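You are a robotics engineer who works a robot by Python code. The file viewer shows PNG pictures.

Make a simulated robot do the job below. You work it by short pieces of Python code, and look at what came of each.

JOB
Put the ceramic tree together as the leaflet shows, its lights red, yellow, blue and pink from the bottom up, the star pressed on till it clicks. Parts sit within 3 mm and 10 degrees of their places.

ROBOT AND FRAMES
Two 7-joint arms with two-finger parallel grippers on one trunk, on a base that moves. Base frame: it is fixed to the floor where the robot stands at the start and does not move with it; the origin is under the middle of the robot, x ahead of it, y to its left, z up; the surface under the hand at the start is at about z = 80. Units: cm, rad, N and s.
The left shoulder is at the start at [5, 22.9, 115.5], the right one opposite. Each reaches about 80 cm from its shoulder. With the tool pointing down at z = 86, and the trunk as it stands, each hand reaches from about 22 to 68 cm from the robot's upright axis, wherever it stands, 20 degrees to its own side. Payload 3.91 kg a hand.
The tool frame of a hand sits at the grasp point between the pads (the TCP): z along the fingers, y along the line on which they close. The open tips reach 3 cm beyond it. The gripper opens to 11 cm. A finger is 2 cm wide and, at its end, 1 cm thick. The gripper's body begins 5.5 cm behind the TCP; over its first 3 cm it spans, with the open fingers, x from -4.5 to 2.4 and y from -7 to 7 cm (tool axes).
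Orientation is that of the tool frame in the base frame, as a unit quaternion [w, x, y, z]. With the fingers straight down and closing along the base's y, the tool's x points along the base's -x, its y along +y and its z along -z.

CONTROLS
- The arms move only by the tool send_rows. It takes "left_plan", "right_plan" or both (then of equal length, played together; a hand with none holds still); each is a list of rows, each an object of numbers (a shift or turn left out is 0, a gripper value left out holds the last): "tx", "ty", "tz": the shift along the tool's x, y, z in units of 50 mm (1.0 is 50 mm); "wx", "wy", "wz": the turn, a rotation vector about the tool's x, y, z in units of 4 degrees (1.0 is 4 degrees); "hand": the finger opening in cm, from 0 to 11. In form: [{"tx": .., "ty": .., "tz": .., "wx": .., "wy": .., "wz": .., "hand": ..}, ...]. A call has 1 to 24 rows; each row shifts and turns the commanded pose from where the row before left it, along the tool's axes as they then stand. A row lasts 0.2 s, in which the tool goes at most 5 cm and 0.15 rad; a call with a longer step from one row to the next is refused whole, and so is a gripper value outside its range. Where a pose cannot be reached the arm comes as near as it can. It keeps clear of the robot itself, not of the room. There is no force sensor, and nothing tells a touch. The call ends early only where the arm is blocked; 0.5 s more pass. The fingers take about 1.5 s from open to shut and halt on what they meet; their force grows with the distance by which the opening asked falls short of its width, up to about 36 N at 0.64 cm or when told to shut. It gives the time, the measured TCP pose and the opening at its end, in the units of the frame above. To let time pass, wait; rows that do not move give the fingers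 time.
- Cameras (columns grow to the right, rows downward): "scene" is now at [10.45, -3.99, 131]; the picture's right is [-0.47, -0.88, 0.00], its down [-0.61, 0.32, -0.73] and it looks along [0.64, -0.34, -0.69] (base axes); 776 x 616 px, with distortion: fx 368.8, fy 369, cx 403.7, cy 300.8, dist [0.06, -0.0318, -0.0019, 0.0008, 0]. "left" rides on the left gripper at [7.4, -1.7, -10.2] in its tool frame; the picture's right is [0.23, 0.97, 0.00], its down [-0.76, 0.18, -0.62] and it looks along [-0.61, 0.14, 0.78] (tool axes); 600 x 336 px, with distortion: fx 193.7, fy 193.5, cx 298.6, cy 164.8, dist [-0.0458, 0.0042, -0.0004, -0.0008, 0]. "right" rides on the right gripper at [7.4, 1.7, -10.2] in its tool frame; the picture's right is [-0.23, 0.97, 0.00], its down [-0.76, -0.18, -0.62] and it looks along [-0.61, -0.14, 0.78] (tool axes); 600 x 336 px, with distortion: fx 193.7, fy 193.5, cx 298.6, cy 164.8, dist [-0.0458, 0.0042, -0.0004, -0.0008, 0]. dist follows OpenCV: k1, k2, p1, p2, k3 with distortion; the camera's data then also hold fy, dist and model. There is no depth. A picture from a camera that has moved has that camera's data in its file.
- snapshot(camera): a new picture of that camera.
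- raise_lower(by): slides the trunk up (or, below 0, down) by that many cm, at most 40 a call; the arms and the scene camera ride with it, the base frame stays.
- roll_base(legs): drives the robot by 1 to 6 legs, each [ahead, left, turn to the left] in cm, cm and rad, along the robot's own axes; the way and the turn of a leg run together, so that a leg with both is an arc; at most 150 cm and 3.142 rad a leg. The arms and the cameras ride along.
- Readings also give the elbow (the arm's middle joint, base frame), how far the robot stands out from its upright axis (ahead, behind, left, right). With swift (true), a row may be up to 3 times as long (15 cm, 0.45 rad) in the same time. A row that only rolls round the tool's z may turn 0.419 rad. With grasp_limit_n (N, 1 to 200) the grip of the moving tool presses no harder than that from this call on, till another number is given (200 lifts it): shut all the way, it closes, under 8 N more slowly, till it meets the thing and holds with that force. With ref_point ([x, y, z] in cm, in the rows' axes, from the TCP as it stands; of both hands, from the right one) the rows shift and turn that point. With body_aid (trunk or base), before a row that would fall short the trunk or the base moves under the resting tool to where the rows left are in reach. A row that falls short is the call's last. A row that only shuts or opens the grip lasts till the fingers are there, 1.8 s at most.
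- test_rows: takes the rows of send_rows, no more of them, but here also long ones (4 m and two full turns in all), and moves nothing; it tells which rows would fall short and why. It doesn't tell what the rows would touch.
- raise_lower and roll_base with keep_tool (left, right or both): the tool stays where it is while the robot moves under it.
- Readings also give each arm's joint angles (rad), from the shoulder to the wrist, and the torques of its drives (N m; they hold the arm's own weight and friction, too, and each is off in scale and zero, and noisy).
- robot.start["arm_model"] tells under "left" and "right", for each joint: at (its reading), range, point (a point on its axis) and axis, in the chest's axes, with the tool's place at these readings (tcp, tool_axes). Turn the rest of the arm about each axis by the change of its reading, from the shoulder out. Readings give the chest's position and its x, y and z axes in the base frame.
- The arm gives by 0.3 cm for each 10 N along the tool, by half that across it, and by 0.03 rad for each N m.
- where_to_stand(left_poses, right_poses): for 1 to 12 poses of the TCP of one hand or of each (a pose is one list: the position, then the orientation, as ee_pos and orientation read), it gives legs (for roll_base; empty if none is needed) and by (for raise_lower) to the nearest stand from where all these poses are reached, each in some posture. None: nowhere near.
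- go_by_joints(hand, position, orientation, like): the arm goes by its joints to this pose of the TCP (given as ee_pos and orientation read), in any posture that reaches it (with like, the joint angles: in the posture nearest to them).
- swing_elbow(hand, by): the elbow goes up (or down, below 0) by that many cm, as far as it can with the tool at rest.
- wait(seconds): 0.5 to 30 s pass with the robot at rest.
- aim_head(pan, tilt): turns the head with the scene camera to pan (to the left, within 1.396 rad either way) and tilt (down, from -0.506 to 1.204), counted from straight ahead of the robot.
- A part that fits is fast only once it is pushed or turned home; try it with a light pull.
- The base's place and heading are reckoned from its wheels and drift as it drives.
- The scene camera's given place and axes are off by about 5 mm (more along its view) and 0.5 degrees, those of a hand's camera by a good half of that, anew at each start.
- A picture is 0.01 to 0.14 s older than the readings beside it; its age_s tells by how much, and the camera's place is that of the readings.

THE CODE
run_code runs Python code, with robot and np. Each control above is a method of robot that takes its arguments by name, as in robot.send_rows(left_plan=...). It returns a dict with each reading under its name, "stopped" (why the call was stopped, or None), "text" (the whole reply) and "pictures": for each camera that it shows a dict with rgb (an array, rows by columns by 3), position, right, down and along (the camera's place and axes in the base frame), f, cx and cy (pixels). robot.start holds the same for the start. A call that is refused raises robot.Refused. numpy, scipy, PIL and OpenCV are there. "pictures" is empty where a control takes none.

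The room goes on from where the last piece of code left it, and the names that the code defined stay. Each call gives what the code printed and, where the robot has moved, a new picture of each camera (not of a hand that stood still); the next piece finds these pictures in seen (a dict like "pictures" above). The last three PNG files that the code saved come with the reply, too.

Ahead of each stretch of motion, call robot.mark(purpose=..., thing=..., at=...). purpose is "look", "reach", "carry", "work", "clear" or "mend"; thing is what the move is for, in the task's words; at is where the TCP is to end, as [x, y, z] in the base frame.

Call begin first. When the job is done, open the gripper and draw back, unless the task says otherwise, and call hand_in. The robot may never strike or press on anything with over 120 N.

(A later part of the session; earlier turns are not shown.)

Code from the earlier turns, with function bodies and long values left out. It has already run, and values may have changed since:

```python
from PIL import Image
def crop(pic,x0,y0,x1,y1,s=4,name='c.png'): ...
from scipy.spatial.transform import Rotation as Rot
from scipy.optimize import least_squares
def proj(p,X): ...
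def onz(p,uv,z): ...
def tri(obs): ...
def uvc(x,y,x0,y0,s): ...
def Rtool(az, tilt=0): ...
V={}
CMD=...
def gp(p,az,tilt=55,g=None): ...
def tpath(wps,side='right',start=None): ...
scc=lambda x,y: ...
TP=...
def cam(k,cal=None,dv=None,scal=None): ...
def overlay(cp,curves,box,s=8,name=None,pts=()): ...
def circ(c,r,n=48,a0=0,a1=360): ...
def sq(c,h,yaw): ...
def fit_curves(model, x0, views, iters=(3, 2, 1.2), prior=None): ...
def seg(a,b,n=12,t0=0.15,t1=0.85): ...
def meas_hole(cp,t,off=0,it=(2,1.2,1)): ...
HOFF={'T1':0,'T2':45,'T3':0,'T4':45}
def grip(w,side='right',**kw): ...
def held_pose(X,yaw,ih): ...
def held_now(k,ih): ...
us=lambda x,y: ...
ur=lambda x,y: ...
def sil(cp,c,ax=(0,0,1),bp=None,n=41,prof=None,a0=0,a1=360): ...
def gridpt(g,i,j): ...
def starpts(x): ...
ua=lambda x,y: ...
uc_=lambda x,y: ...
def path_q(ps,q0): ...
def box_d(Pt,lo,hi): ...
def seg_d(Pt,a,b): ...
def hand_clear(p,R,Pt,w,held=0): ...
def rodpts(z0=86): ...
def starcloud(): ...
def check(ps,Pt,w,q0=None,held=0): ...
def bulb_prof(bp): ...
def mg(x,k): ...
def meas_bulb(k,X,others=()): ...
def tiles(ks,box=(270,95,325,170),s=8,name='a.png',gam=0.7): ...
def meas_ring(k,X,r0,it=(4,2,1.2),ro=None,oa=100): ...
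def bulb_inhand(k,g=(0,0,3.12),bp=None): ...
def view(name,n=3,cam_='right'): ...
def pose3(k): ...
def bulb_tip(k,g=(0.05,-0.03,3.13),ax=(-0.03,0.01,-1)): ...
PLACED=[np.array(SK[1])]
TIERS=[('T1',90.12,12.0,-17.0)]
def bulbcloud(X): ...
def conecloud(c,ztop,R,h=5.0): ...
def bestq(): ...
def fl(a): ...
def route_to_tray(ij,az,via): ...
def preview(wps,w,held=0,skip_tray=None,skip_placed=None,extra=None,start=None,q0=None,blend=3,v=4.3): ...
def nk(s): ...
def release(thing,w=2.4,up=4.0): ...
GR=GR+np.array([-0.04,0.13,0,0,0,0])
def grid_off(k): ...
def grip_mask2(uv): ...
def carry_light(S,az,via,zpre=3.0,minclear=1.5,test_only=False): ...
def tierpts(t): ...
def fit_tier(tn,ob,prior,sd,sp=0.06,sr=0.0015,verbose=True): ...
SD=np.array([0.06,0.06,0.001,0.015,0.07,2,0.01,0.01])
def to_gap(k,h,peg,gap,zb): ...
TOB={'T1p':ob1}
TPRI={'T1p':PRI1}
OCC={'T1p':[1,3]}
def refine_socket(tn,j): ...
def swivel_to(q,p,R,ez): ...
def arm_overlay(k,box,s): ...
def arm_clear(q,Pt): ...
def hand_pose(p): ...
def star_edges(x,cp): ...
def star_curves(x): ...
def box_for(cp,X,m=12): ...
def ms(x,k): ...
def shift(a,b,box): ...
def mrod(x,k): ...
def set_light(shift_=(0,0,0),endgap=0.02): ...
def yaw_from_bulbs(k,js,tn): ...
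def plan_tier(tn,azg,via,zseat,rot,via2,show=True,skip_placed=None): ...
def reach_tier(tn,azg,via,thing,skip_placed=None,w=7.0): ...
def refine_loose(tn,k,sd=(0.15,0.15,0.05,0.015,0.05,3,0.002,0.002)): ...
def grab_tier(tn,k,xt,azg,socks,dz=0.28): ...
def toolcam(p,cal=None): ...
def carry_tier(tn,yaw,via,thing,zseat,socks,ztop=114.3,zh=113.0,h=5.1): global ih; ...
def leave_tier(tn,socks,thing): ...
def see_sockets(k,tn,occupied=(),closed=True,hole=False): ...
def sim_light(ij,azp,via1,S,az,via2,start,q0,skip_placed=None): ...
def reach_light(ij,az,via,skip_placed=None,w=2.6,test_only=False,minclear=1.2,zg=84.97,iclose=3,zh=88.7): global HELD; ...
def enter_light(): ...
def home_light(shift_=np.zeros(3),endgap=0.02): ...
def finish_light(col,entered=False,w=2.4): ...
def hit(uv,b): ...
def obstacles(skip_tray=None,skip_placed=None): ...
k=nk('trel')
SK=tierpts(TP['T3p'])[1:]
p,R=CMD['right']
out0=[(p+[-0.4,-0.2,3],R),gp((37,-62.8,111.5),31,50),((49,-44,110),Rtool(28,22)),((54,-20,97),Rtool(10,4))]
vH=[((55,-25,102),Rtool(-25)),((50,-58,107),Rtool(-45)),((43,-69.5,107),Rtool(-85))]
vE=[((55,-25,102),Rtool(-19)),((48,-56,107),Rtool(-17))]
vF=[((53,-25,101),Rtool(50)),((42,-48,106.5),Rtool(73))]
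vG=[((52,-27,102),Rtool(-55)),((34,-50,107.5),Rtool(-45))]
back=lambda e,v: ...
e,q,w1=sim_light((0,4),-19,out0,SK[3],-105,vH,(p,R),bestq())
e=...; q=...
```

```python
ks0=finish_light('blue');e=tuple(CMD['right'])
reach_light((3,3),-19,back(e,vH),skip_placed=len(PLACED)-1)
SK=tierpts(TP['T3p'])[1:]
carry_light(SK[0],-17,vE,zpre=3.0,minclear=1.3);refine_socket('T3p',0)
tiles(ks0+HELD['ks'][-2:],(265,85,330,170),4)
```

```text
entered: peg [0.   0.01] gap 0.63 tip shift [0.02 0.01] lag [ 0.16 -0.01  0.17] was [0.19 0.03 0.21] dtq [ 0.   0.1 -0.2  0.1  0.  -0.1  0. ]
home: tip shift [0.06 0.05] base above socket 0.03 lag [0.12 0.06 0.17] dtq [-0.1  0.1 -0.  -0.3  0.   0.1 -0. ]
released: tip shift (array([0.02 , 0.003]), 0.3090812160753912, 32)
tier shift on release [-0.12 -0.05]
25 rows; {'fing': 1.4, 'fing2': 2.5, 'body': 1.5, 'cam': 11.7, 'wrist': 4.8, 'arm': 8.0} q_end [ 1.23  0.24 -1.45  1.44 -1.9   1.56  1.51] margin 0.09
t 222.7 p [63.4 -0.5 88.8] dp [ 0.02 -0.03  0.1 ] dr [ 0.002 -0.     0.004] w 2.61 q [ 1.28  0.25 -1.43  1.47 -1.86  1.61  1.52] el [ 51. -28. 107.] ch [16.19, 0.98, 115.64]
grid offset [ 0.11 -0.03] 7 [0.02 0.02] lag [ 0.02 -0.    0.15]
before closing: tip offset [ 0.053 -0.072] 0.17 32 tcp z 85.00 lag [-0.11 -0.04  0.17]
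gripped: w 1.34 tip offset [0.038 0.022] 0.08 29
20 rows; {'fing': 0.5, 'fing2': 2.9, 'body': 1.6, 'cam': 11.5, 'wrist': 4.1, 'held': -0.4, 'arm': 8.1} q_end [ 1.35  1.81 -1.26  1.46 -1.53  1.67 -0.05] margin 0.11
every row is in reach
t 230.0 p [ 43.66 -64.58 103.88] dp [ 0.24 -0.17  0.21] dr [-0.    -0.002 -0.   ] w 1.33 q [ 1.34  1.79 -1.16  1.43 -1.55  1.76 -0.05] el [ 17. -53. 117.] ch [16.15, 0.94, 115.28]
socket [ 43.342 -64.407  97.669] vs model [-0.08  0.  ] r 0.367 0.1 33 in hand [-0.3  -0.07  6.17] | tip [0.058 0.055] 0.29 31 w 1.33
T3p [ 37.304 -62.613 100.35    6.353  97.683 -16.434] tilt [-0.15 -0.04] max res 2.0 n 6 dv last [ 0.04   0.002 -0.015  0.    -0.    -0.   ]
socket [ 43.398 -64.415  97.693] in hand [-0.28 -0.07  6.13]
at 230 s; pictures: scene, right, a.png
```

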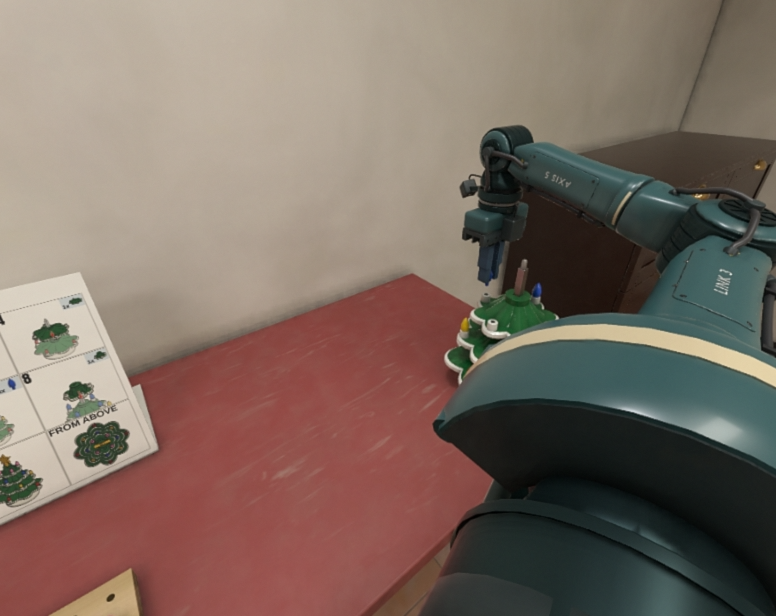

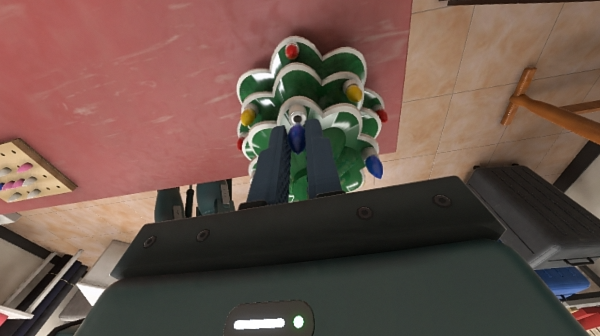

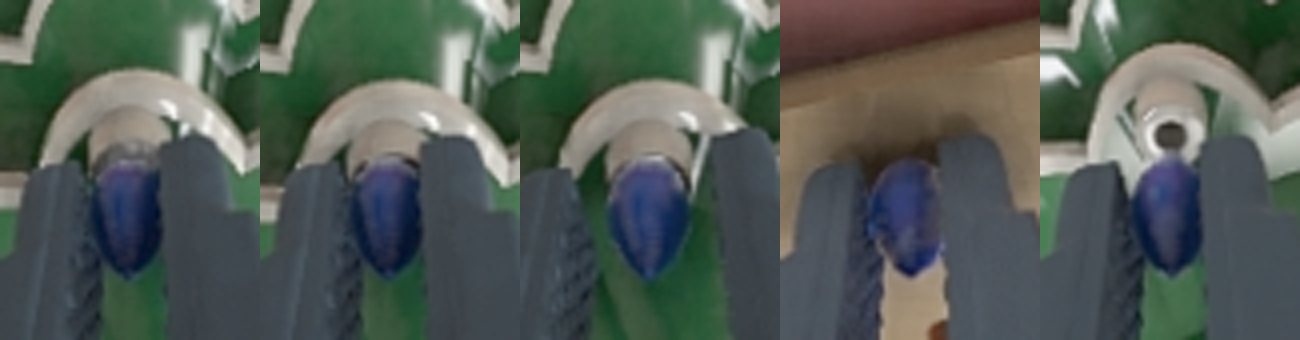

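```python
ks0=finish_light('blue');e=tuple(CMD['right'])
reach_light((1,0),27,back(e,vE[1:])+[((55,-25,102),Rtool(5)),((58,4,97),Rtool(27))],skip_placed=len(PLACED)-1,w=2.3)
tiles(ks0+HELD['ks'],(265,85,330,170),3)
```

```text
entered: peg [-0.01 -0.06] gap 0.59 tip shift [ 0.   -0.03] lag [0.18 0.01 0.12] was [ 0.18 -0.15  0.17] dtq [-0.2  0.3 -0.1 -0.3 -0.  -0.  -0. ]
home: tip shift [-0.   -0.05] base above socket 0.06 lag [0.16 0.01 0.18] dtq [-0.1  0.2  0.1  0.   0.  -0.  -0. ]
released: tip shift (array([0.09 , 0.093]), 0.11715866712355423, 33)
tier shift on release [ 0.07 -0.09]
22 rows; {'fing': 0.8, 'fing2': 1.3, 'body': 1.4, 'cam': 4.4, 'wrist': 4.9, 'arm': 7.9} q_end [ 1.25 -0.12 -1.51  1.19 -1.9   1.54  0.83] margin 0.11
t 237.4 p [59.56 12.25 88.89] dp [-0.48  0.16  0.19] dr [-0.001 -0.004  0.005] w 2.31 q [ 1.35 -0.11 -1.54  1.24 -1.8   1.55  0.88] el [ 51. -17. 109.] ch [16.18, 0.95, 115.51]
grid offset [ 0.03 -0.03] 18 [0.02 0.02] lag [-0.46  0.22  0.18]
before closing: tip offset [ 0.055 -0.007] 0.16 29 tcp z 84.97 lag [-0.25  0.05  0.15]
gripped: w 1.37 tip offset [-0.015  0.001] 0.28 31
at 240 s; pictures: scene, right, a.png
```

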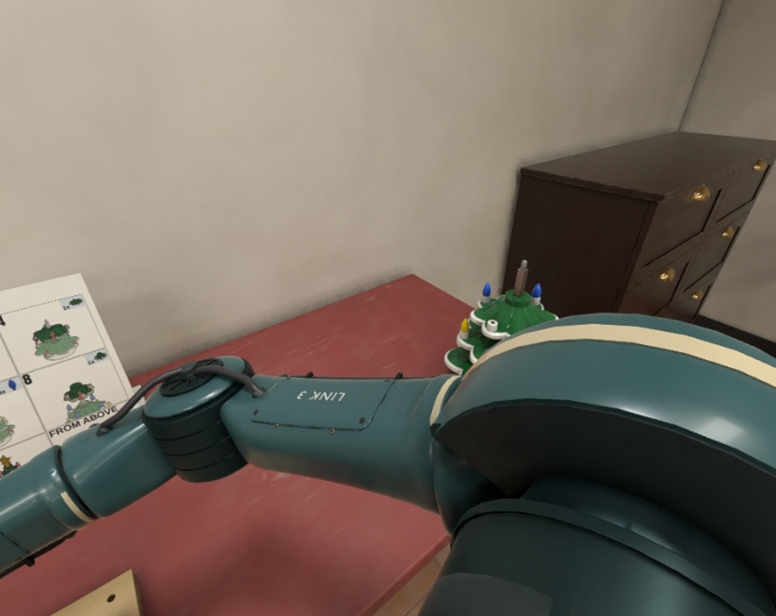

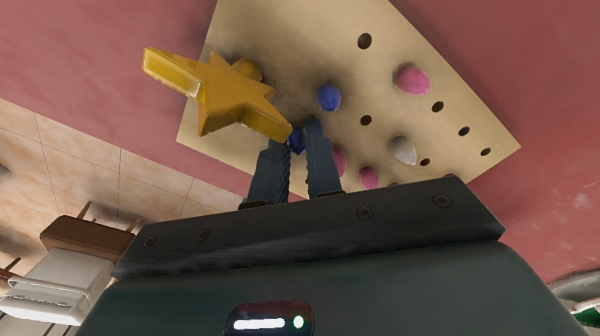

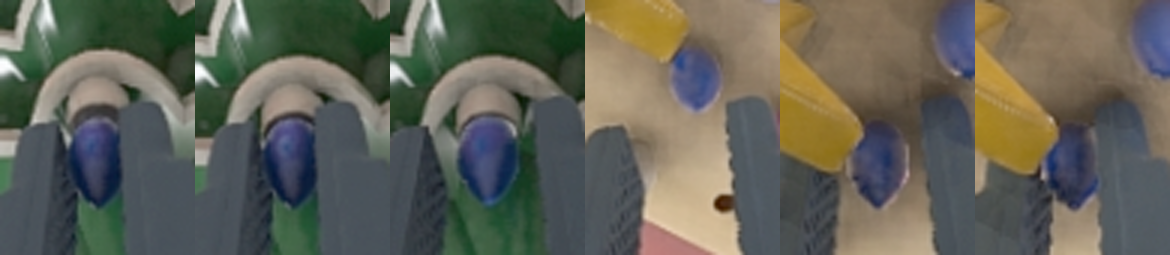

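```python
SK=tierpts(TP['T3p'])[1:];KSTAR=HELD['ks'][:2]
carry_light(SK[1],73,[((58,4,96),Rtool(30))]+vF,zpre=3.0,minclear=1.3);refine_socket('T3p',1)
tiles(HELD['ks'][-2:],(265,85,330,170),7)
```

```text
21 rows; {'fing': 0.5, 'fing2': 1.0, 'body': 1.5, 'cam': 5.5, 'wrist': 4.1, 'held': -0.6, 'arm': 8.4} q_end [ 1.51  2.01 -1.38  1.88 -1.5   1.69 -1.4 ] margin 0.12
every row is in reach
t 244.7 p [ 39.36 -56.46 104.04] dp [0.26 0.06 0.37] dr [0.    0.    0.006] w 1.37 q [ 1.29  2.03 -1.17  1.87 -1.41  1.68 -1.41] el [ 10. -51. 120.] ch [16.18, 0.96, 115.52]
socket [ 39.097 -56.605  97.668] vs model [-0.01 -0.08] r 0.373 0.01 33 in hand [-0.28 -0.13  6.37] | tip [-0.024  0.027] 0.12 32 w 1.37
T3p [ 37.306 -62.629 100.35    6.349  97.698 -16.423] tilt [-0.11 -0.06] max res 2.3 n 7 dv last [-0.003  0.045 -0.016  0.     0.    -0.   ]
socket [ 39.103 -56.545  97.688] in hand [-0.26 -0.12  6.34]
at 245 s; pictures: scene, right, a.png
```

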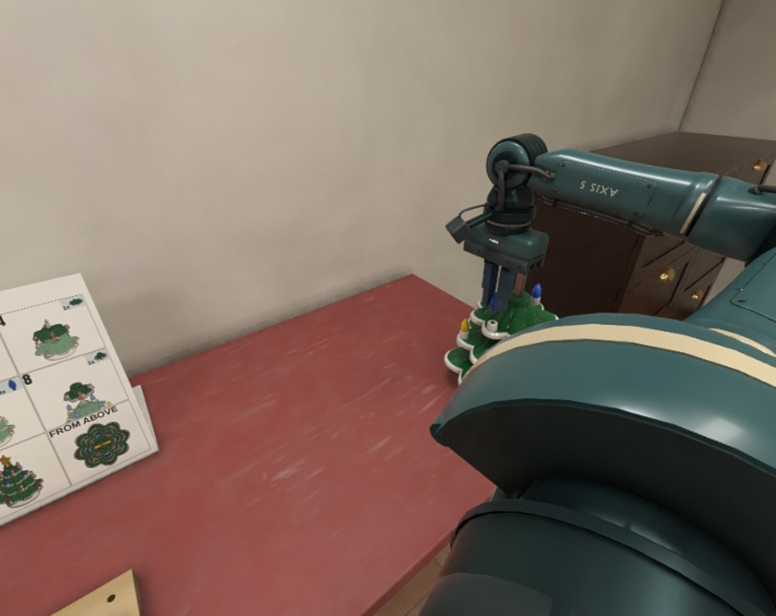

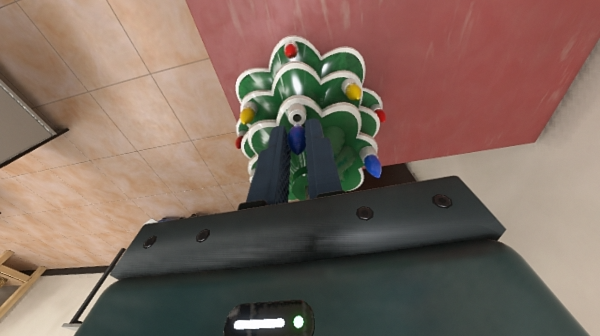

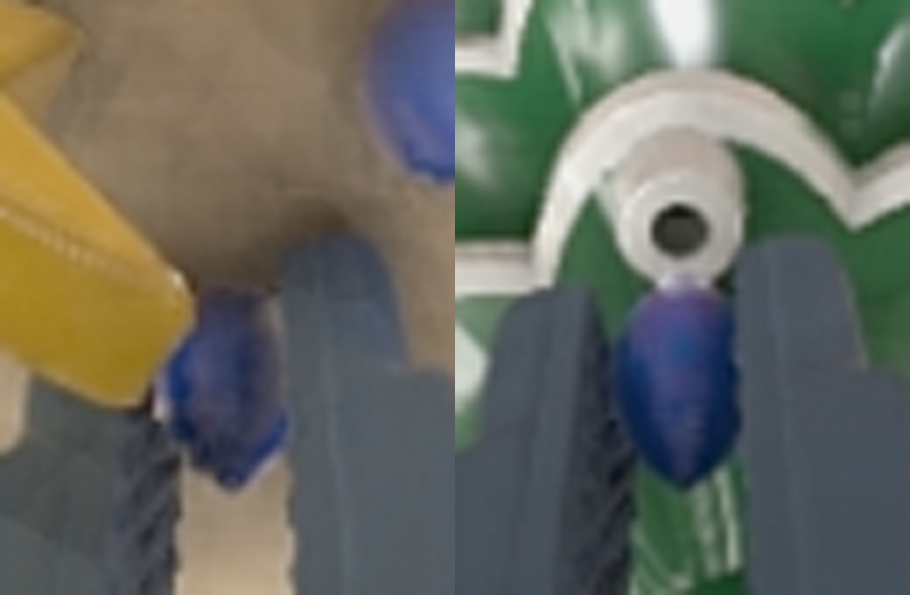

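```python
ks0=finish_light('blue');e=tuple(CMD['right'])
reach_light((2,0),-62,back(e,vF[1:])+[((55,-22,101),Rtool(5)),((63,4,97),Rtool(-58))],skip_placed=len(PLACED)-1,w=2.3)
tiles(ks0+HELD['ks'],(265,85,330,170),3)
SK=tierpts(TP['T3p'])[1:]
for az in (-35,-25,-16): carry_light(SK[2],az,[((62,2,96),Rtool(-62))]+vG,zpre=3.0,test_only=True)
```

```text
entered: peg [-0.07 -0.04] gap 0.51 tip shift [ 0.01 -0.04] lag [0.24 0.05 0.19] was [0.19 0.15 0.37] dtq [-0.  -0.   0.1  0.  -0.2 -0.  -0. ]
home: tip shift [-0.   -0.03] base above socket 0.15 lag [0.25 0.01 0.37] dtq [-0.2  0.4 -0.1 -0.1  0.2  0.  -0.1]
released: tip shift (array([-0.045,  0.055]), 0.17400234668938036, 31)
tier shift on release [0.06 0.04]
24 rows; {'fing': 1.3, 'fing2': 1.3, 'body': 1.5, 'cam': 8.8, 'wrist': 4.8, 'arm': 7.5} q_end [ 1.2  -0.14 -1.38  1.06 -2.01  1.59  2.24] margin 0.10
t 252.7 p [63.03 11.03 88.97] dp [-0.42  0.1   0.27] dr [-0.002  0.001  0.007] w 2.35 q [ 1.35 -0.11 -1.51  1.12 -1.8   1.55  2.3 ] el [ 51. -17. 109.] ch [16.2, 0.9, 115.62]
grid offset [ 0.13 -0.01] 14 [0.03 0.02] lag [-0.34  0.07  0.31]
before closing: tip offset [-0.063  0.174] 0.12 30 tcp z 84.88 lag [-0.11  0.1   0.13]
gripped: w 1.34 tip offset [-0.019 -0.044] 0.13 31
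23 rows; {'fing': 0.3, 'fing2': 1.5, 'body': 2.4, 'cam': 2.3, 'wrist': 4.0, 'held': -0.5, 'arm': 8.3} q_end [ 1.59  2.21 -1.42  1.83 -1.54  1.73  0.23] margin 0.09
every row is in reach
23 rows; {'fing': 0.3, 'fing2': 1.5, 'body': 2.4, 'cam': 2.1, 'wrist': 4.0, 'held': -0.5, 'arm': 8.3} q_end [ 1.6   2.2  -1.42  1.83 -1.54  1.74  0.06] margin 0.09
every row is in reach
24 rows; {'fing': 0.4, 'fing2': 1.5, 'body': 2.4, 'cam': 2.1, 'wrist': 4.0, 'held': -0.5, 'arm': 8.3} q_end [ 1.6   2.2  -1.43  1.83 -1.55  1.74 -0.1 ] margin 0.08
every row is in reach
at 255 s; pictures: scene, right, a.png
```

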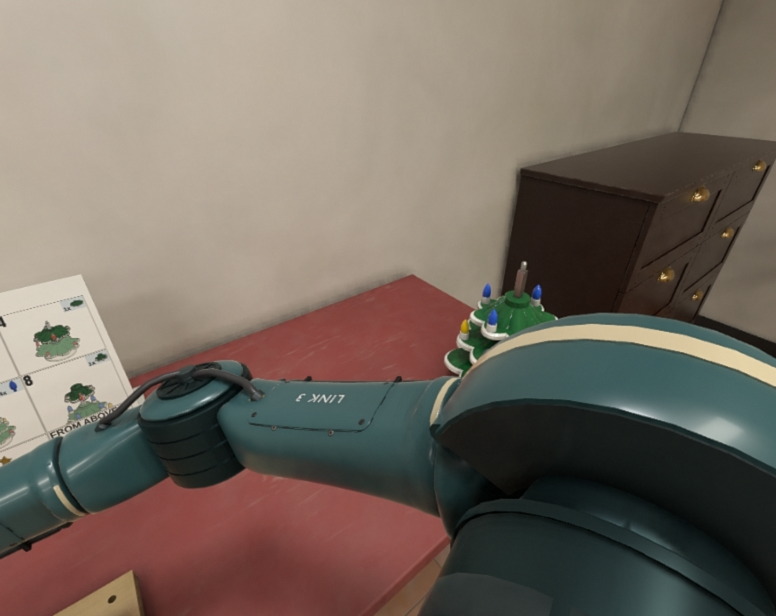

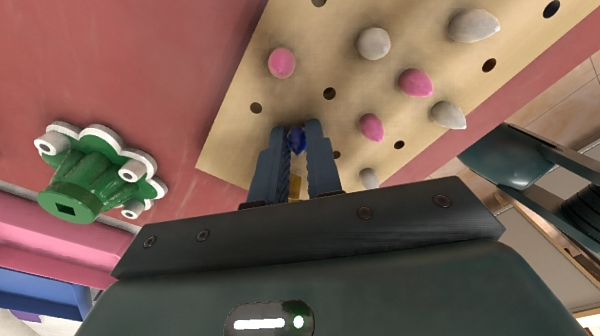

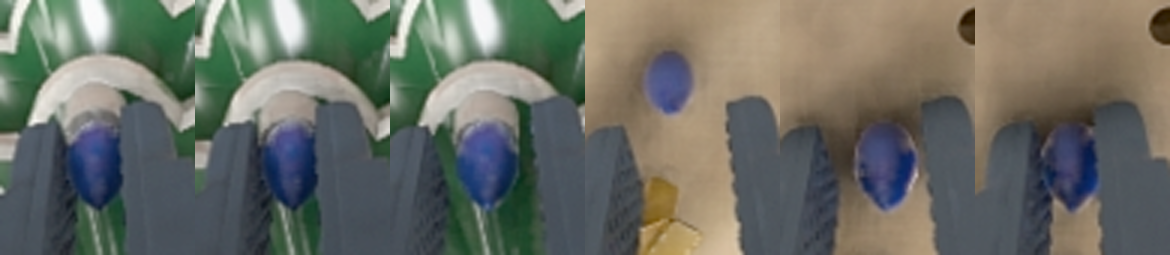

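```python
KT4=HELD['ks'][:2]
carry_light(SK[2],-27,[((62,2,96),Rtool(-62))]+vG,zpre=3.0);refine_socket('T3p',2)
tiles(HELD['ks'][-2:],(265,85,330,170),7)
```

```text
23 rows; {'fing': 0.3, 'fing2': 1.5, 'body': 2.4, 'cam': 2.1, 'wrist': 4.0, 'held': -0.5, 'arm': 8.3} q_end [ 1.59  2.2  -1.42  1.83 -1.54  1.74  0.09] margin 0.09
every row is in reach
t 260.8 p [ 31.52 -61.02 103.88] dp [ 0.3  -0.18  0.19] dr [-0.004  0.001  0.009] w 1.34 q [ 1.32  2.23 -1.25  1.81 -1.4   1.64  0.07] el [  4. -48. 120.] ch [16.19, 0.93, 115.48]
socket [ 31.195 -60.73   97.687] vs model [-0.02  0.11] r 0.367 0.1 33 in hand [-0.35 -0.09  6.23] | tip [-0.048 -0.019] 0.03 30 w 1.34
T3p [ 37.305 -62.611 100.35    6.35   97.713 -16.482] tilt [-0.22 -0.  ] max res 2.5 n 8 dv last [ 0.007 -0.069 -0.021 -0.    -0.     0.   ]
socket [ 31.215 -60.813  97.705] in hand [-0.33 -0.08  6.19]
at 261 s; pictures: scene, right, a.png
```

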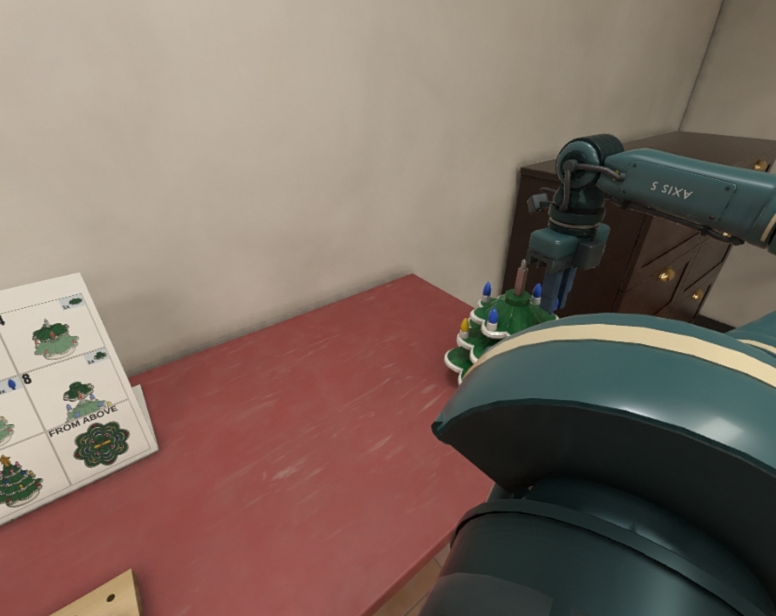

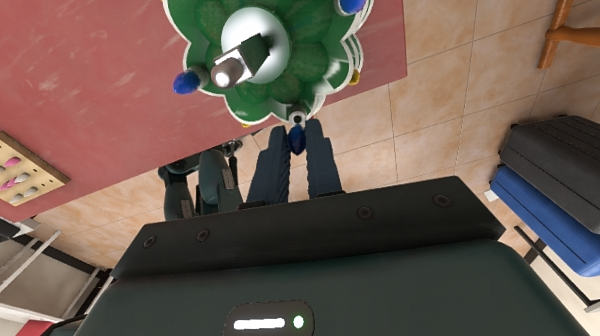

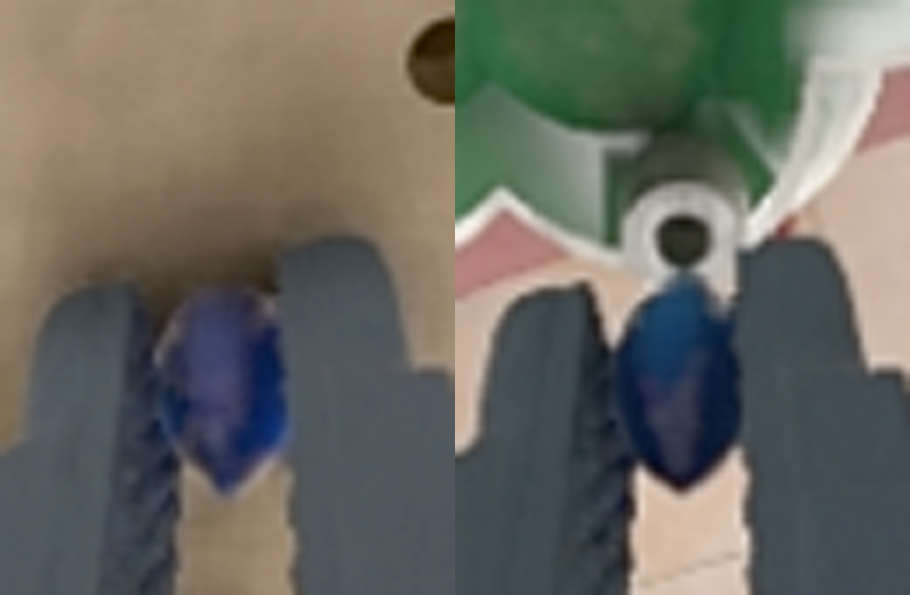

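```python
ks0=finish_light('blue');KROD=[HELD['ks'][-3],ks0[-1]];tiles(ks0,(265,85,330,170),6,'b.png')
k=KT4[0];cp=cam(k)
print(tri([(cam('s1'),scc(320,195)),(cam(KT4[1]),(65,209))]),tri([(cam('s1'),scc(533,378)),(cam(KT4[1]),(128,176))]),tri([(cam('s1'),scc(608,137)),(cam(KT4[1]),(45,147))]),tri([(cam('s1'),scc(165,447)),(cam(KT4[1]),(129,214))]))
crop(V[KT4[1]],20,110,190,235,7,'a.png')
```

```text
entered: peg [-0.03 -0.01] gap 0.57 tip shift [ 0. -0.] lag [ 0.17 -0.03  0.14] was [ 0.25 -0.1   0.23] dtq [-1.2 -1.1 -0.1 -0.  -0.1  0.1  0. ]
home: tip shift [-0. -0.] base above socket 0.01 lag [ 0.13 -0.02  0.16] dtq [ 0.8  0.5 -0.3 -0.2 -0.  -0.1 -0.1]
released: tip shift (array([-0.035,  0.021]), 0.09995647819134106, 33)
tier shift on release [ 5.92 -2.46]
(array([80.642, 20.547, 85.362]), [[-0.0, -0.1], [0.2, -0.0]]) (array([76.725, 18.172, 82.699]), [[-0.1, -0.3], [0.6, -0.2]]) (array([82.821, 16.752, 82.656]), [[0.0, 0.1], [-0.3, -0.0]]) (array([78.393, 24.369, 82.494]), [[-0.1, -0.3], [0.6, -0.2]])
at 264 s; pictures: scene, right, b.png, a.png
```

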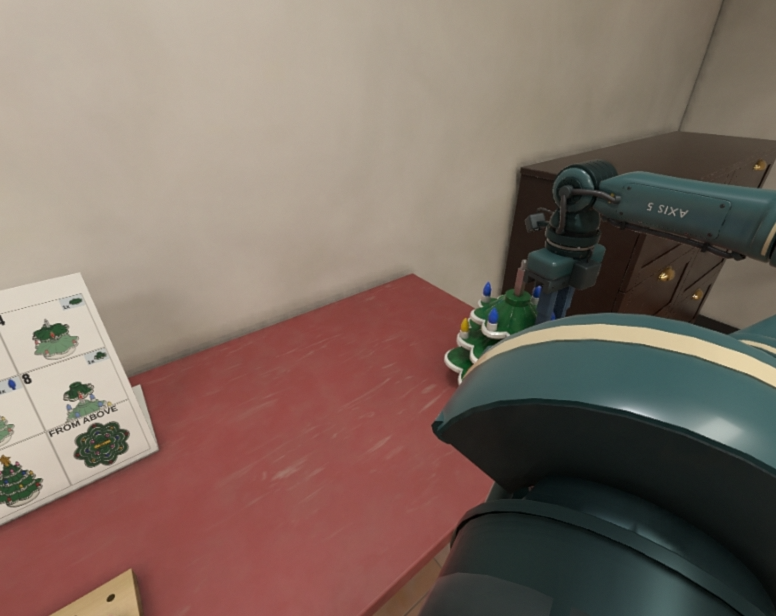

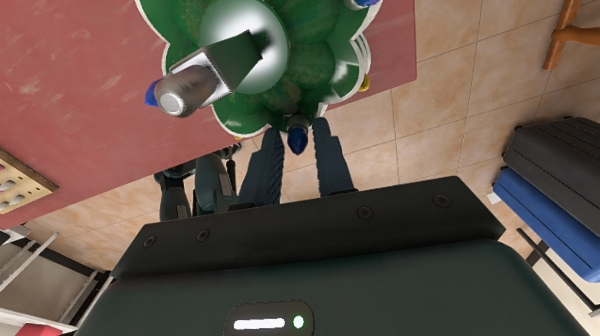

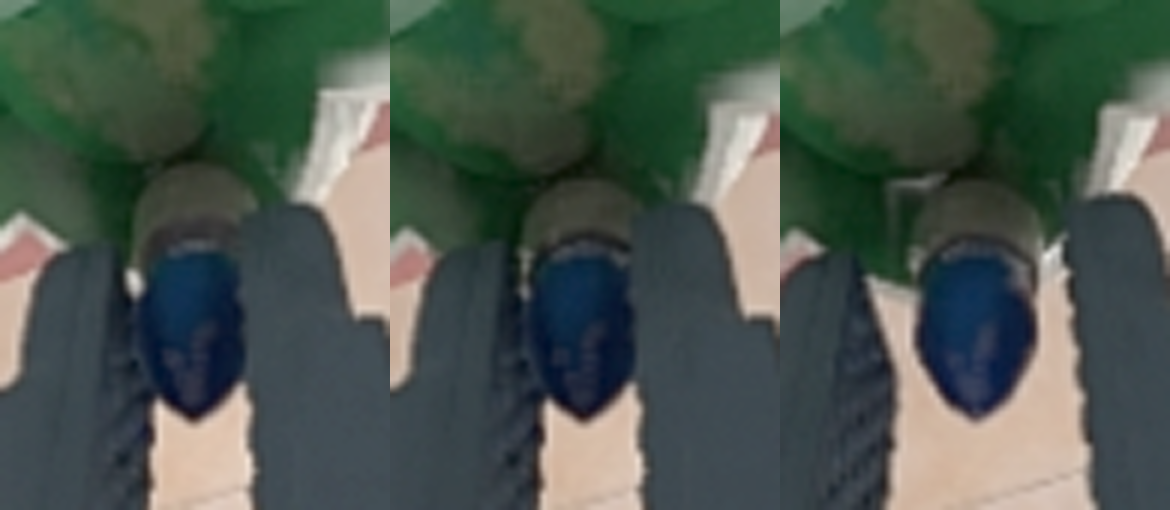

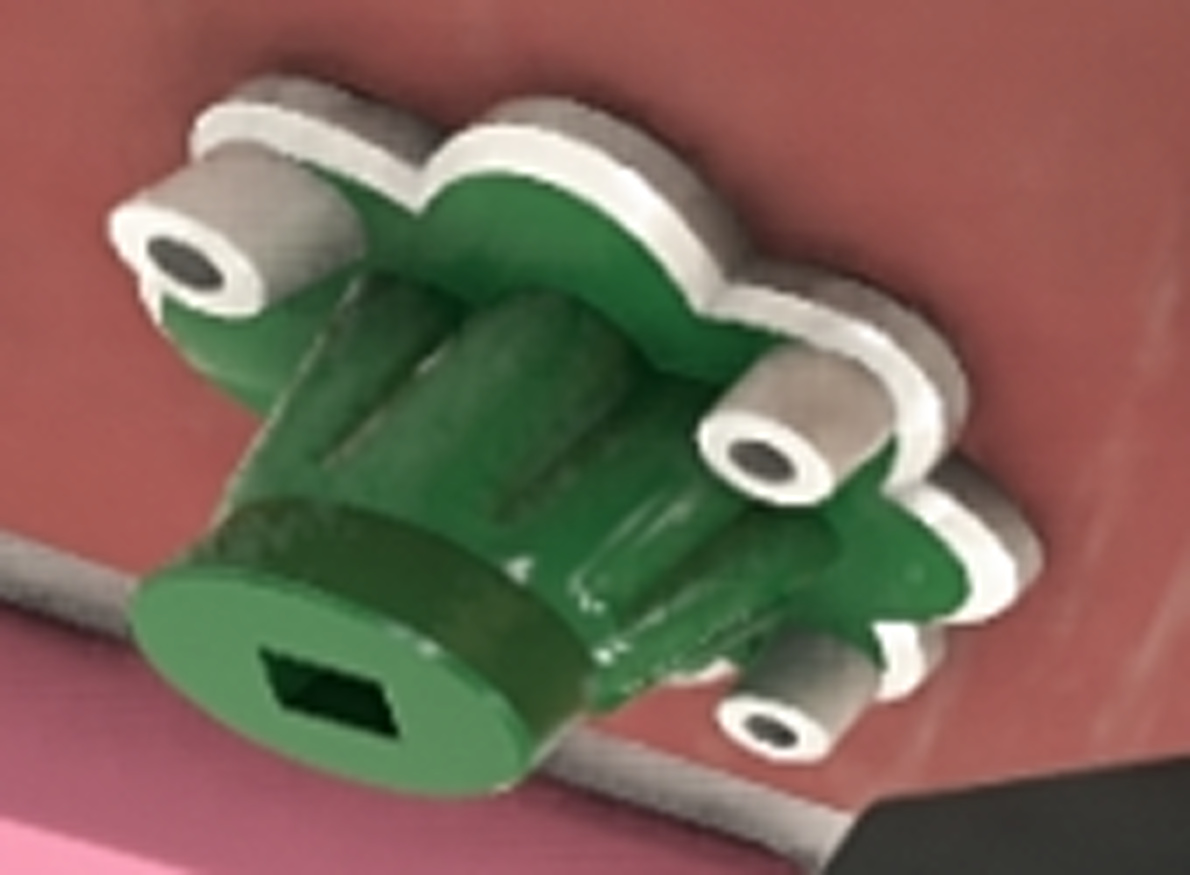

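```python
TP['T4']=np.array([80.62,20.55,85.3,4.45,82.55,30.6])
k30=[k for k in V if k.startswith('hov')][2];print(k30,V[k30]['hp'][0])
ob=[]
for kk in KT4+[k30,'s1']: ob+=see_sockets(kk,'T4',hole=True)
print([o[:3] for o in ob])
def fit_free(tn,ob):
    ks=sorted({o[0] for o in ob})
    def f(x):
        X=tierpts(x[:6]);r_=[]
        for i,k in enumerate(ks):
            cp=cam(k,dv=x[6+6*i:12+6*i]);oo=[o for o in ob if o[0]==k];r_.append(((proj(cp,[X[o[2]] for o in oo])-np.array([o[3] for o in oo]))/0.2).ravel())
        dv=x[6:].reshape(-1,6);return np.r_[np.concatenate(r_),(dv[:,:3]/0.06).ravel(),(dv[:,3:]/0.0015).ravel(),(x[2]-85.14)/0.06]
    r=least_squares(f,np.r_[TP[tn][:6],np.zeros(6*len(ks))],loss='soft_l1',f_scale=2);TP[tn]=r.x[:6];print(TP[tn],np.abs(r.fun).max())
fit_free('T4',ob);print(meas_hole(cam('s1'),TP['T4'],45),meas_hole(cam(KT4[0]),TP['T4'],45))
vs={kk:dict(cam(kk),mask=False) for kk in [HELD['k'],KROD[1]]}
def mtop(x,k):
    c=sq([x[0],x[1],x[2]],x[3],x[4]);return [(seg(c[i],c[i+1],14,0.12,0.88),dict(thr=8)) for i in range(4)]
curv=lambda x:[(sq([x[0],x[1],x[2]],x[3],x[4]),(255,0,0)),(circ([x[0],x[1],x[2]],0.38),(0,255,0)),(circ([x[0],x[1],x[2]+1.6],0.3),(0,255,255)),(circ([x[0],x[1],100.5],2.1),(255,255,0))]
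x0=[37.29,-62.62,105.5,0.58,-17]
Image.fromarray(np.hstack([overlay(vs[HELD['k']],curv(x0),(195,0,300,130),7),overlay(vs[KROD[1]],curv(x0),(150,0,300,130),7)])).save('a.png')
```

```text
hov16 [66.823  9.987 88.847]
[('hov82', 'T4', 0), ('hov82', 'T4', 2), ('hov82', 'T4', 3), ('hov82', 'T4', 4), ('low83', 'T4', 0), ('low83', 'T4', 3), ('low83', 'T4', 4), ('hov16', 'T4', 0), ('hov16', 'T4', 2), ('hov16', 'T4', 3), ('hov16', 'T4', 4), ('s1', 'T4', 0), ('s1', 'T4', 2), ('s1', 'T4', 3)]
[80.846 20.834 85.15   4.441 82.356 31.481] 0.9314538702263568
(array([ 0.61 , 76.591,  0.   , -0.179]), array([109.536, 349.06 ]), 0.08038333486668169, 32) (array([ 0.635, 77.71 , -0.024, -0.026]), array([ 97.009, 174.299]), 0.09729694388541218, 32)
at 264 s; pictures: a.png
```

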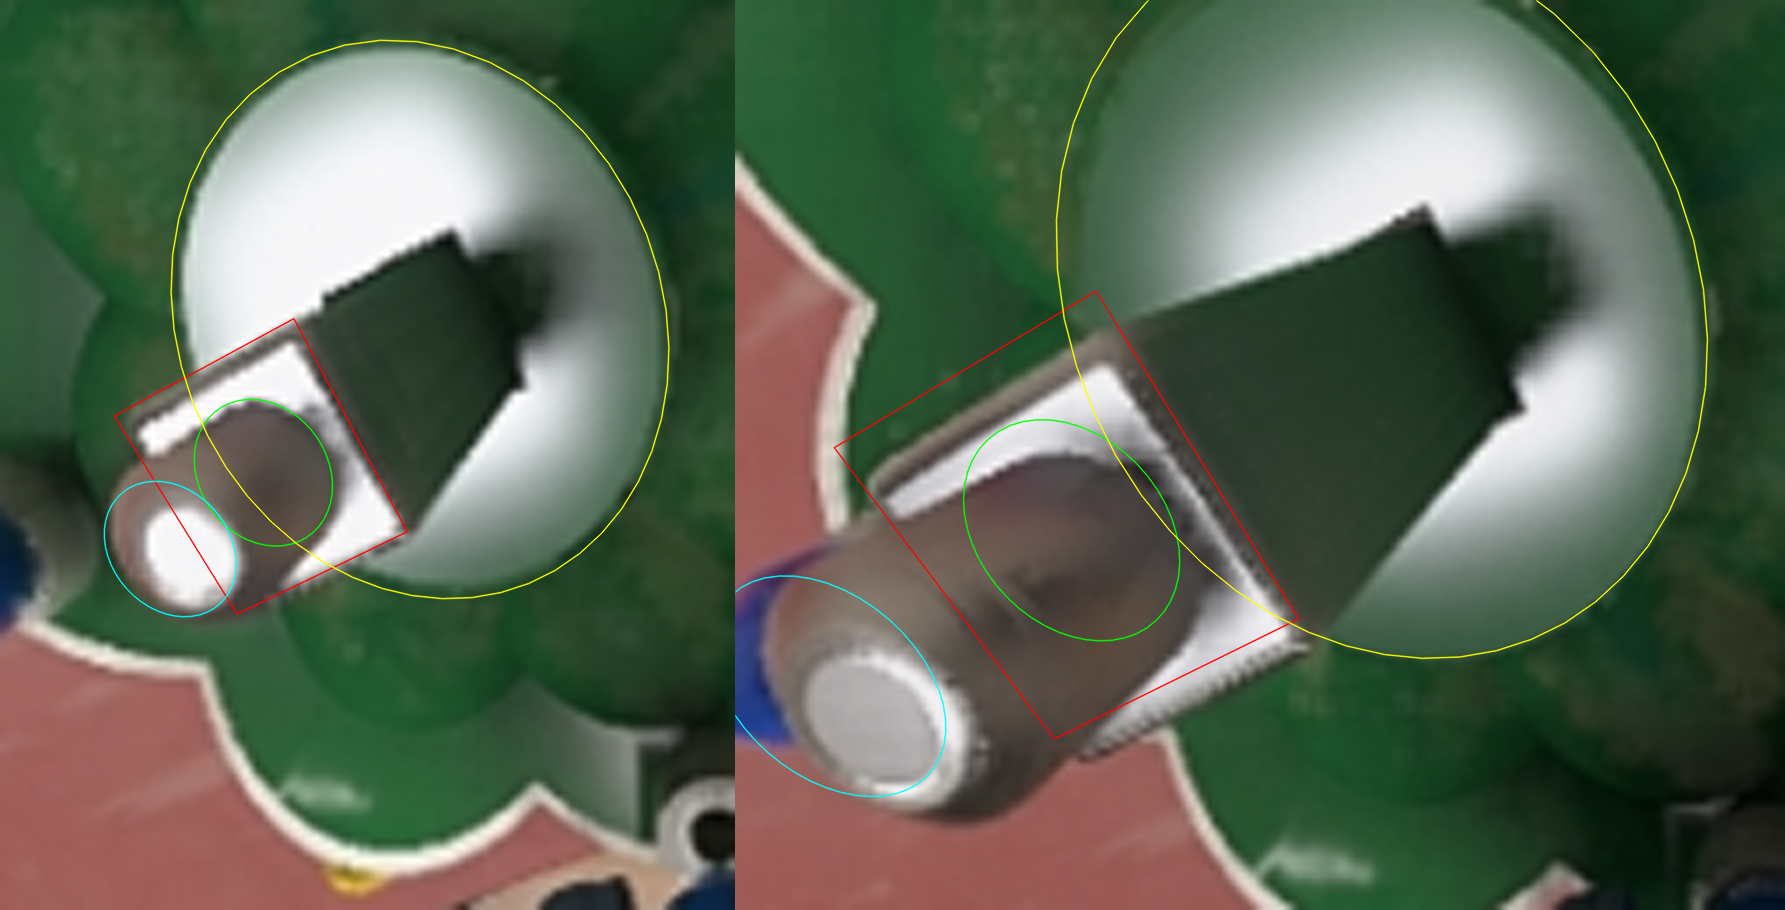

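```python
for kk,x0_,cs_ in [(HELD['k'],195,[(136,436),(297,341),(401,529)]),(KROD[1],150,[(143,500),(372,364),(562,634)])]:
    c3=onz(vs[kk],[uvc(*q,x0_,0,7) for q in cs_],105.45);print(np.degrees(np.arctan2(*np.diff(c3,axis=0)[:,1::-1].T)),np.linalg.norm(np.diff(c3,axis=0),axis=1),(c3[0]+c3[2])/2)
    cp=vs[kk];x,e,n=fit_curves(lambda x,_:[(seg(c[i],c[i+1],14,0.1,0.9),dict(w=(.33,.33,.33),sign=1,thr=15)) for c in [sq([x[0],x[1],105.45],x[2],x[3])] for i in range(4)],[*((c3[0]+c3[2])/2)[:2],0.5,-17],{'v':cp},(3,2,1));print(x,e,n)
TIERS[2]=('T3',100.48,7.8,-16.5)
p,R=CMD['right']
via4=[(p+[0,0,7],R),((34,-50,108),Rtool(-25)),((52,-28,104),Rtool(0,10)),gp((68,2,101),20,42)]
for azg in (25,33):
    plan_tier('T4',azg,via4,105.55,-3.5,[gp((76,8,103),azg),gp((63,-28,112),azg+10),gp((48,-52,115),azg+5)],skip_placed=len(PLACED)-1)
```

```text
[-105.112  164.001] [1.077 1.045] [ 37.236 -62.597 105.45 ]
[ 37.241 -62.599   0.532 -15.707] 0.10334246646230918 40
[-106.516  166.836] [1.05  1.029] [ 37.182 -62.547 105.45 ]
[ 37.165 -62.527   0.539 -15.791] 0.10481589606139925 40
27 rows; {'fing': 1.3, 'fing2': 3.6, 'body': 3.3, 'cam': 3.2, 'wrist': 3.4, 'arm': 5.6} q_end [ 1.14 -0.33 -1.44  0.64 -2.79  0.67  0.97] margin 0.07
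27 rows; {'fing': 1.3, 'fing2': 2.2, 'body': 4.0, 'cam': 10.4, 'wrist': 4.3, 'arm': 6.8} q_end [ 1.63  2.31 -1.48  1.51 -0.73  1.33 -1.22] margin 0.09
every row is in reach
27 rows; {'fing': 1.3, 'fing2': 3.6, 'body': 2.8, 'cam': 3.2, 'wrist': 4.3, 'arm': 6.6} q_end [ 1.14 -0.27 -1.41  0.68 -2.64  0.58  0.74] margin 0.13
27 rows; {'fing': 1.3, 'fing2': 2.2, 'body': 3.5, 'cam': 10.5, 'wrist': 5.1, 'arm': 7.6} q_end [ 1.55  2.23 -1.47  1.4  -0.63  1.44 -1.38] margin 0.14
every row is in reach
at 264 s; pictures: scene
```

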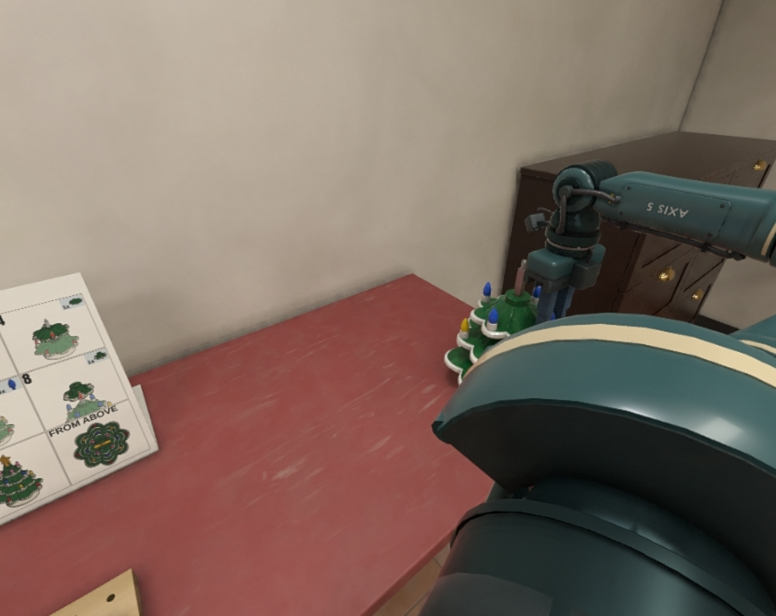

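```python
azg=33
k=reach_tier('T4',azg,via4,"top tier",skip_placed=len(PLACED)-1)
xt=refine_loose('T4',k)
cp=cam(k);overlay(cp,[(circ(xt[:3],2.1),(255,0,0)),(circ(xt[:3]-[0,0,1.0],2.1),(255,255,0))],(250,90,370,200),8,'a.png');
```

```text
27 rows; {'fing': 1.3, 'fing2': 3.6, 'body': 2.8, 'cam': 3.2, 'wrist': 4.3, 'arm': 6.6} q_end [ 1.14 -0.27 -1.41  0.68 -2.64  0.58  0.74] margin 0.13
every row is in reach
t 270.0 p [79.3 20.1 90.1] dp [-0.14  0.18  0.27] dr [-0.003  0.001  0.003] w 7.04 q [ 1.17 -0.25 -1.37  0.77 -2.63  0.66  0.72] el [ 49. -13. 105.] ch [16.27, 0.98, 115.49]
[0, 1, 2]
tier seen at [80.961 20.699 85.141 31.442] model [80.846 20.834 85.15  31.481] res 0.6 lag [-0.14  0.2   0.26]
at 270 s; pictures: scene, right, a.png
```

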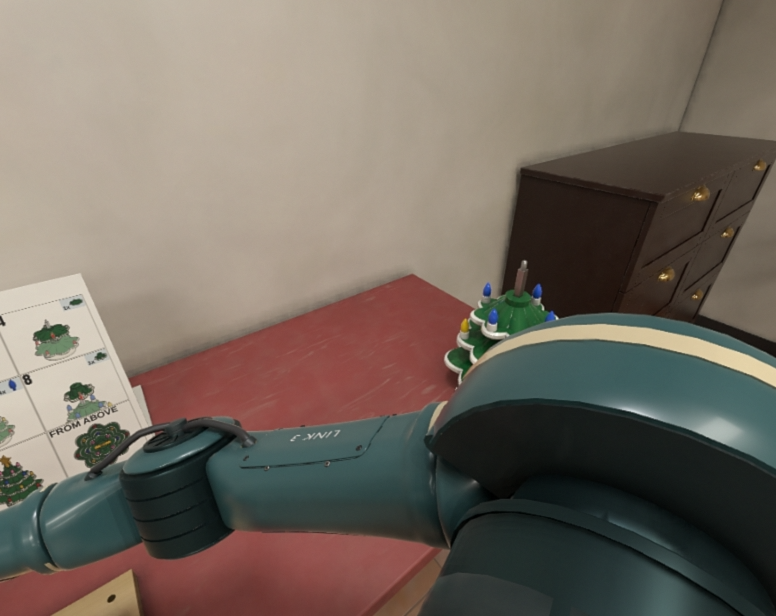

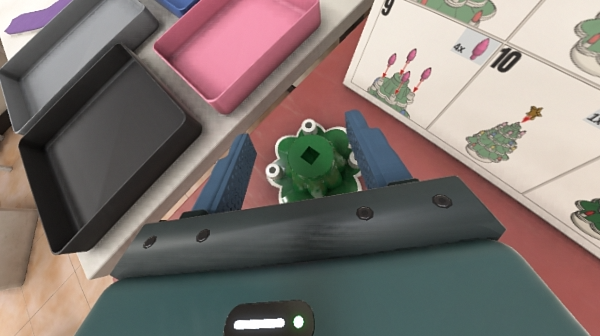

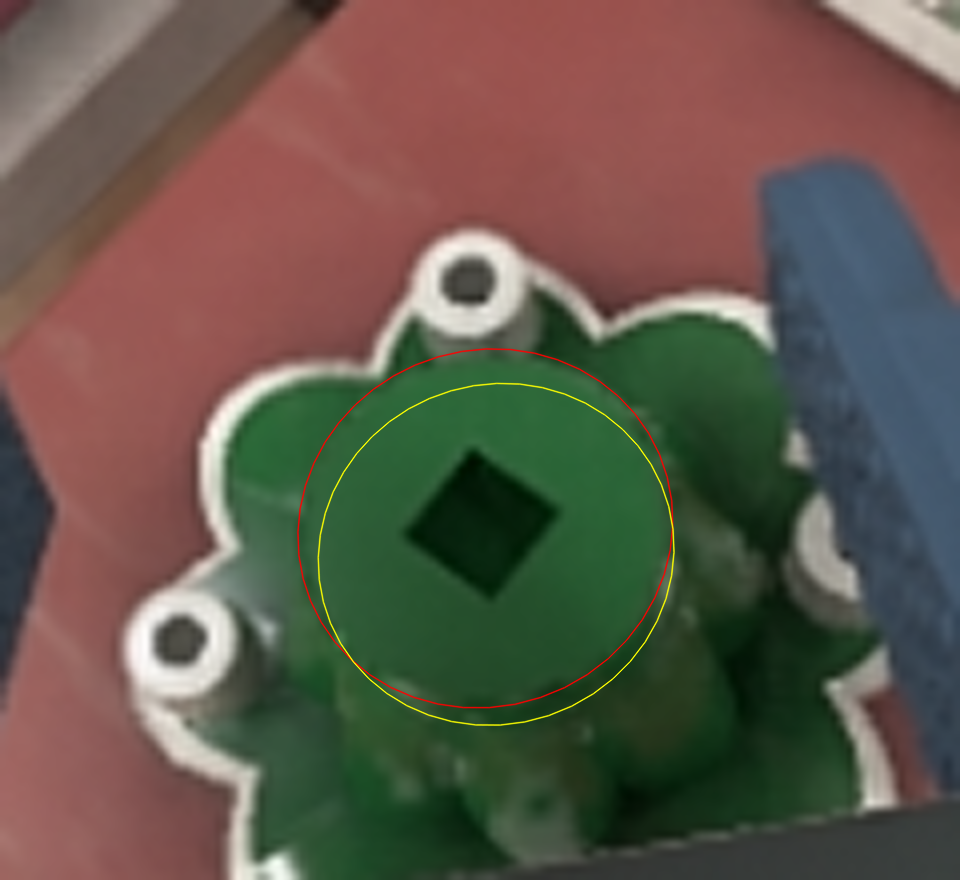

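```python
def tier_inhand(k,tn,R_guess,p_guess,socks=(0,1,2,3),verbose=True,prior=(0.3,0.3,0.3,0.05,0.05,0.05)):
    cp=dict(toolcam(V[k]));t=TP[tn];dz=t[4]-t[2]
    def W(x,L): return p_guess+(L@Rot.from_rotvec(x[3:6]).as_matrix().T+x[:3])@R_guess.T
    def m(x,_):
        c=sq([0,0,0],0.635,HOFF[tn[:2]]);out=[(W(x,seg(c[i],c[i+1],12,0.2,0.8)),dict(w=(0,1,0),sign=-1,thr=4)) for i in range(4)]
        for j in socks:
            s=[t[3]*np.cos(j*np.pi/2),t[3]*np.sin(j*np.pi/2),dz]
            out+=[(W(x,circ(s,0.373,25)),dict(w=(.33,.33,.33),sign=-1,thr=8))]
        return out
    x,e,n=fit_curves(m,np.zeros(6),{'v':cp},(4,2,1.2,1),prior=list(PR_ if PR_ is not None else prior))
    Rr_=R_guess@Rot.from_rotvec(x[3:6]).as_matrix();pp=p_guess+R_guess@x[:3]
    if verbose: print(k,'in hand',pp,'d',x[:3],'rot deg',np.degrees(x[3:]),round(e,2),n)
    return pp,Rr_,m(x,0)
PR_=(0.3,0.3,0.02,0.001,0.001,0.1)
ih,k3,mm=grab_tier('T4',k,xt,azg,(0,));print(held_now(k3,ih))
overlay(toolcam(V[k3]),[(c,(255,0,0)) for c,_ in mm],(230,80,370,190),8,'a.png');
crop(V[k],340,0,600,260,4,'b.png')
```

```text
tlow90 in hand [-0.117  0.037  2.121] d [-0.049  0.122  0.008] rot deg [ 0.002 -0.013  0.061] 0.09 79
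tgrip91 in hand [-0.107  0.009  2.135] d [-0.032  0.151  0.008] rot deg [ 0.003 -0.016  1.041] 0.1 79
w 4.19
(array([80.908, 20.771, 85.172]), np.float64(32.40642030977493), array([-0.12 ,  0.134]))
at 272 s; pictures: scene, right, a.png, b.png
```

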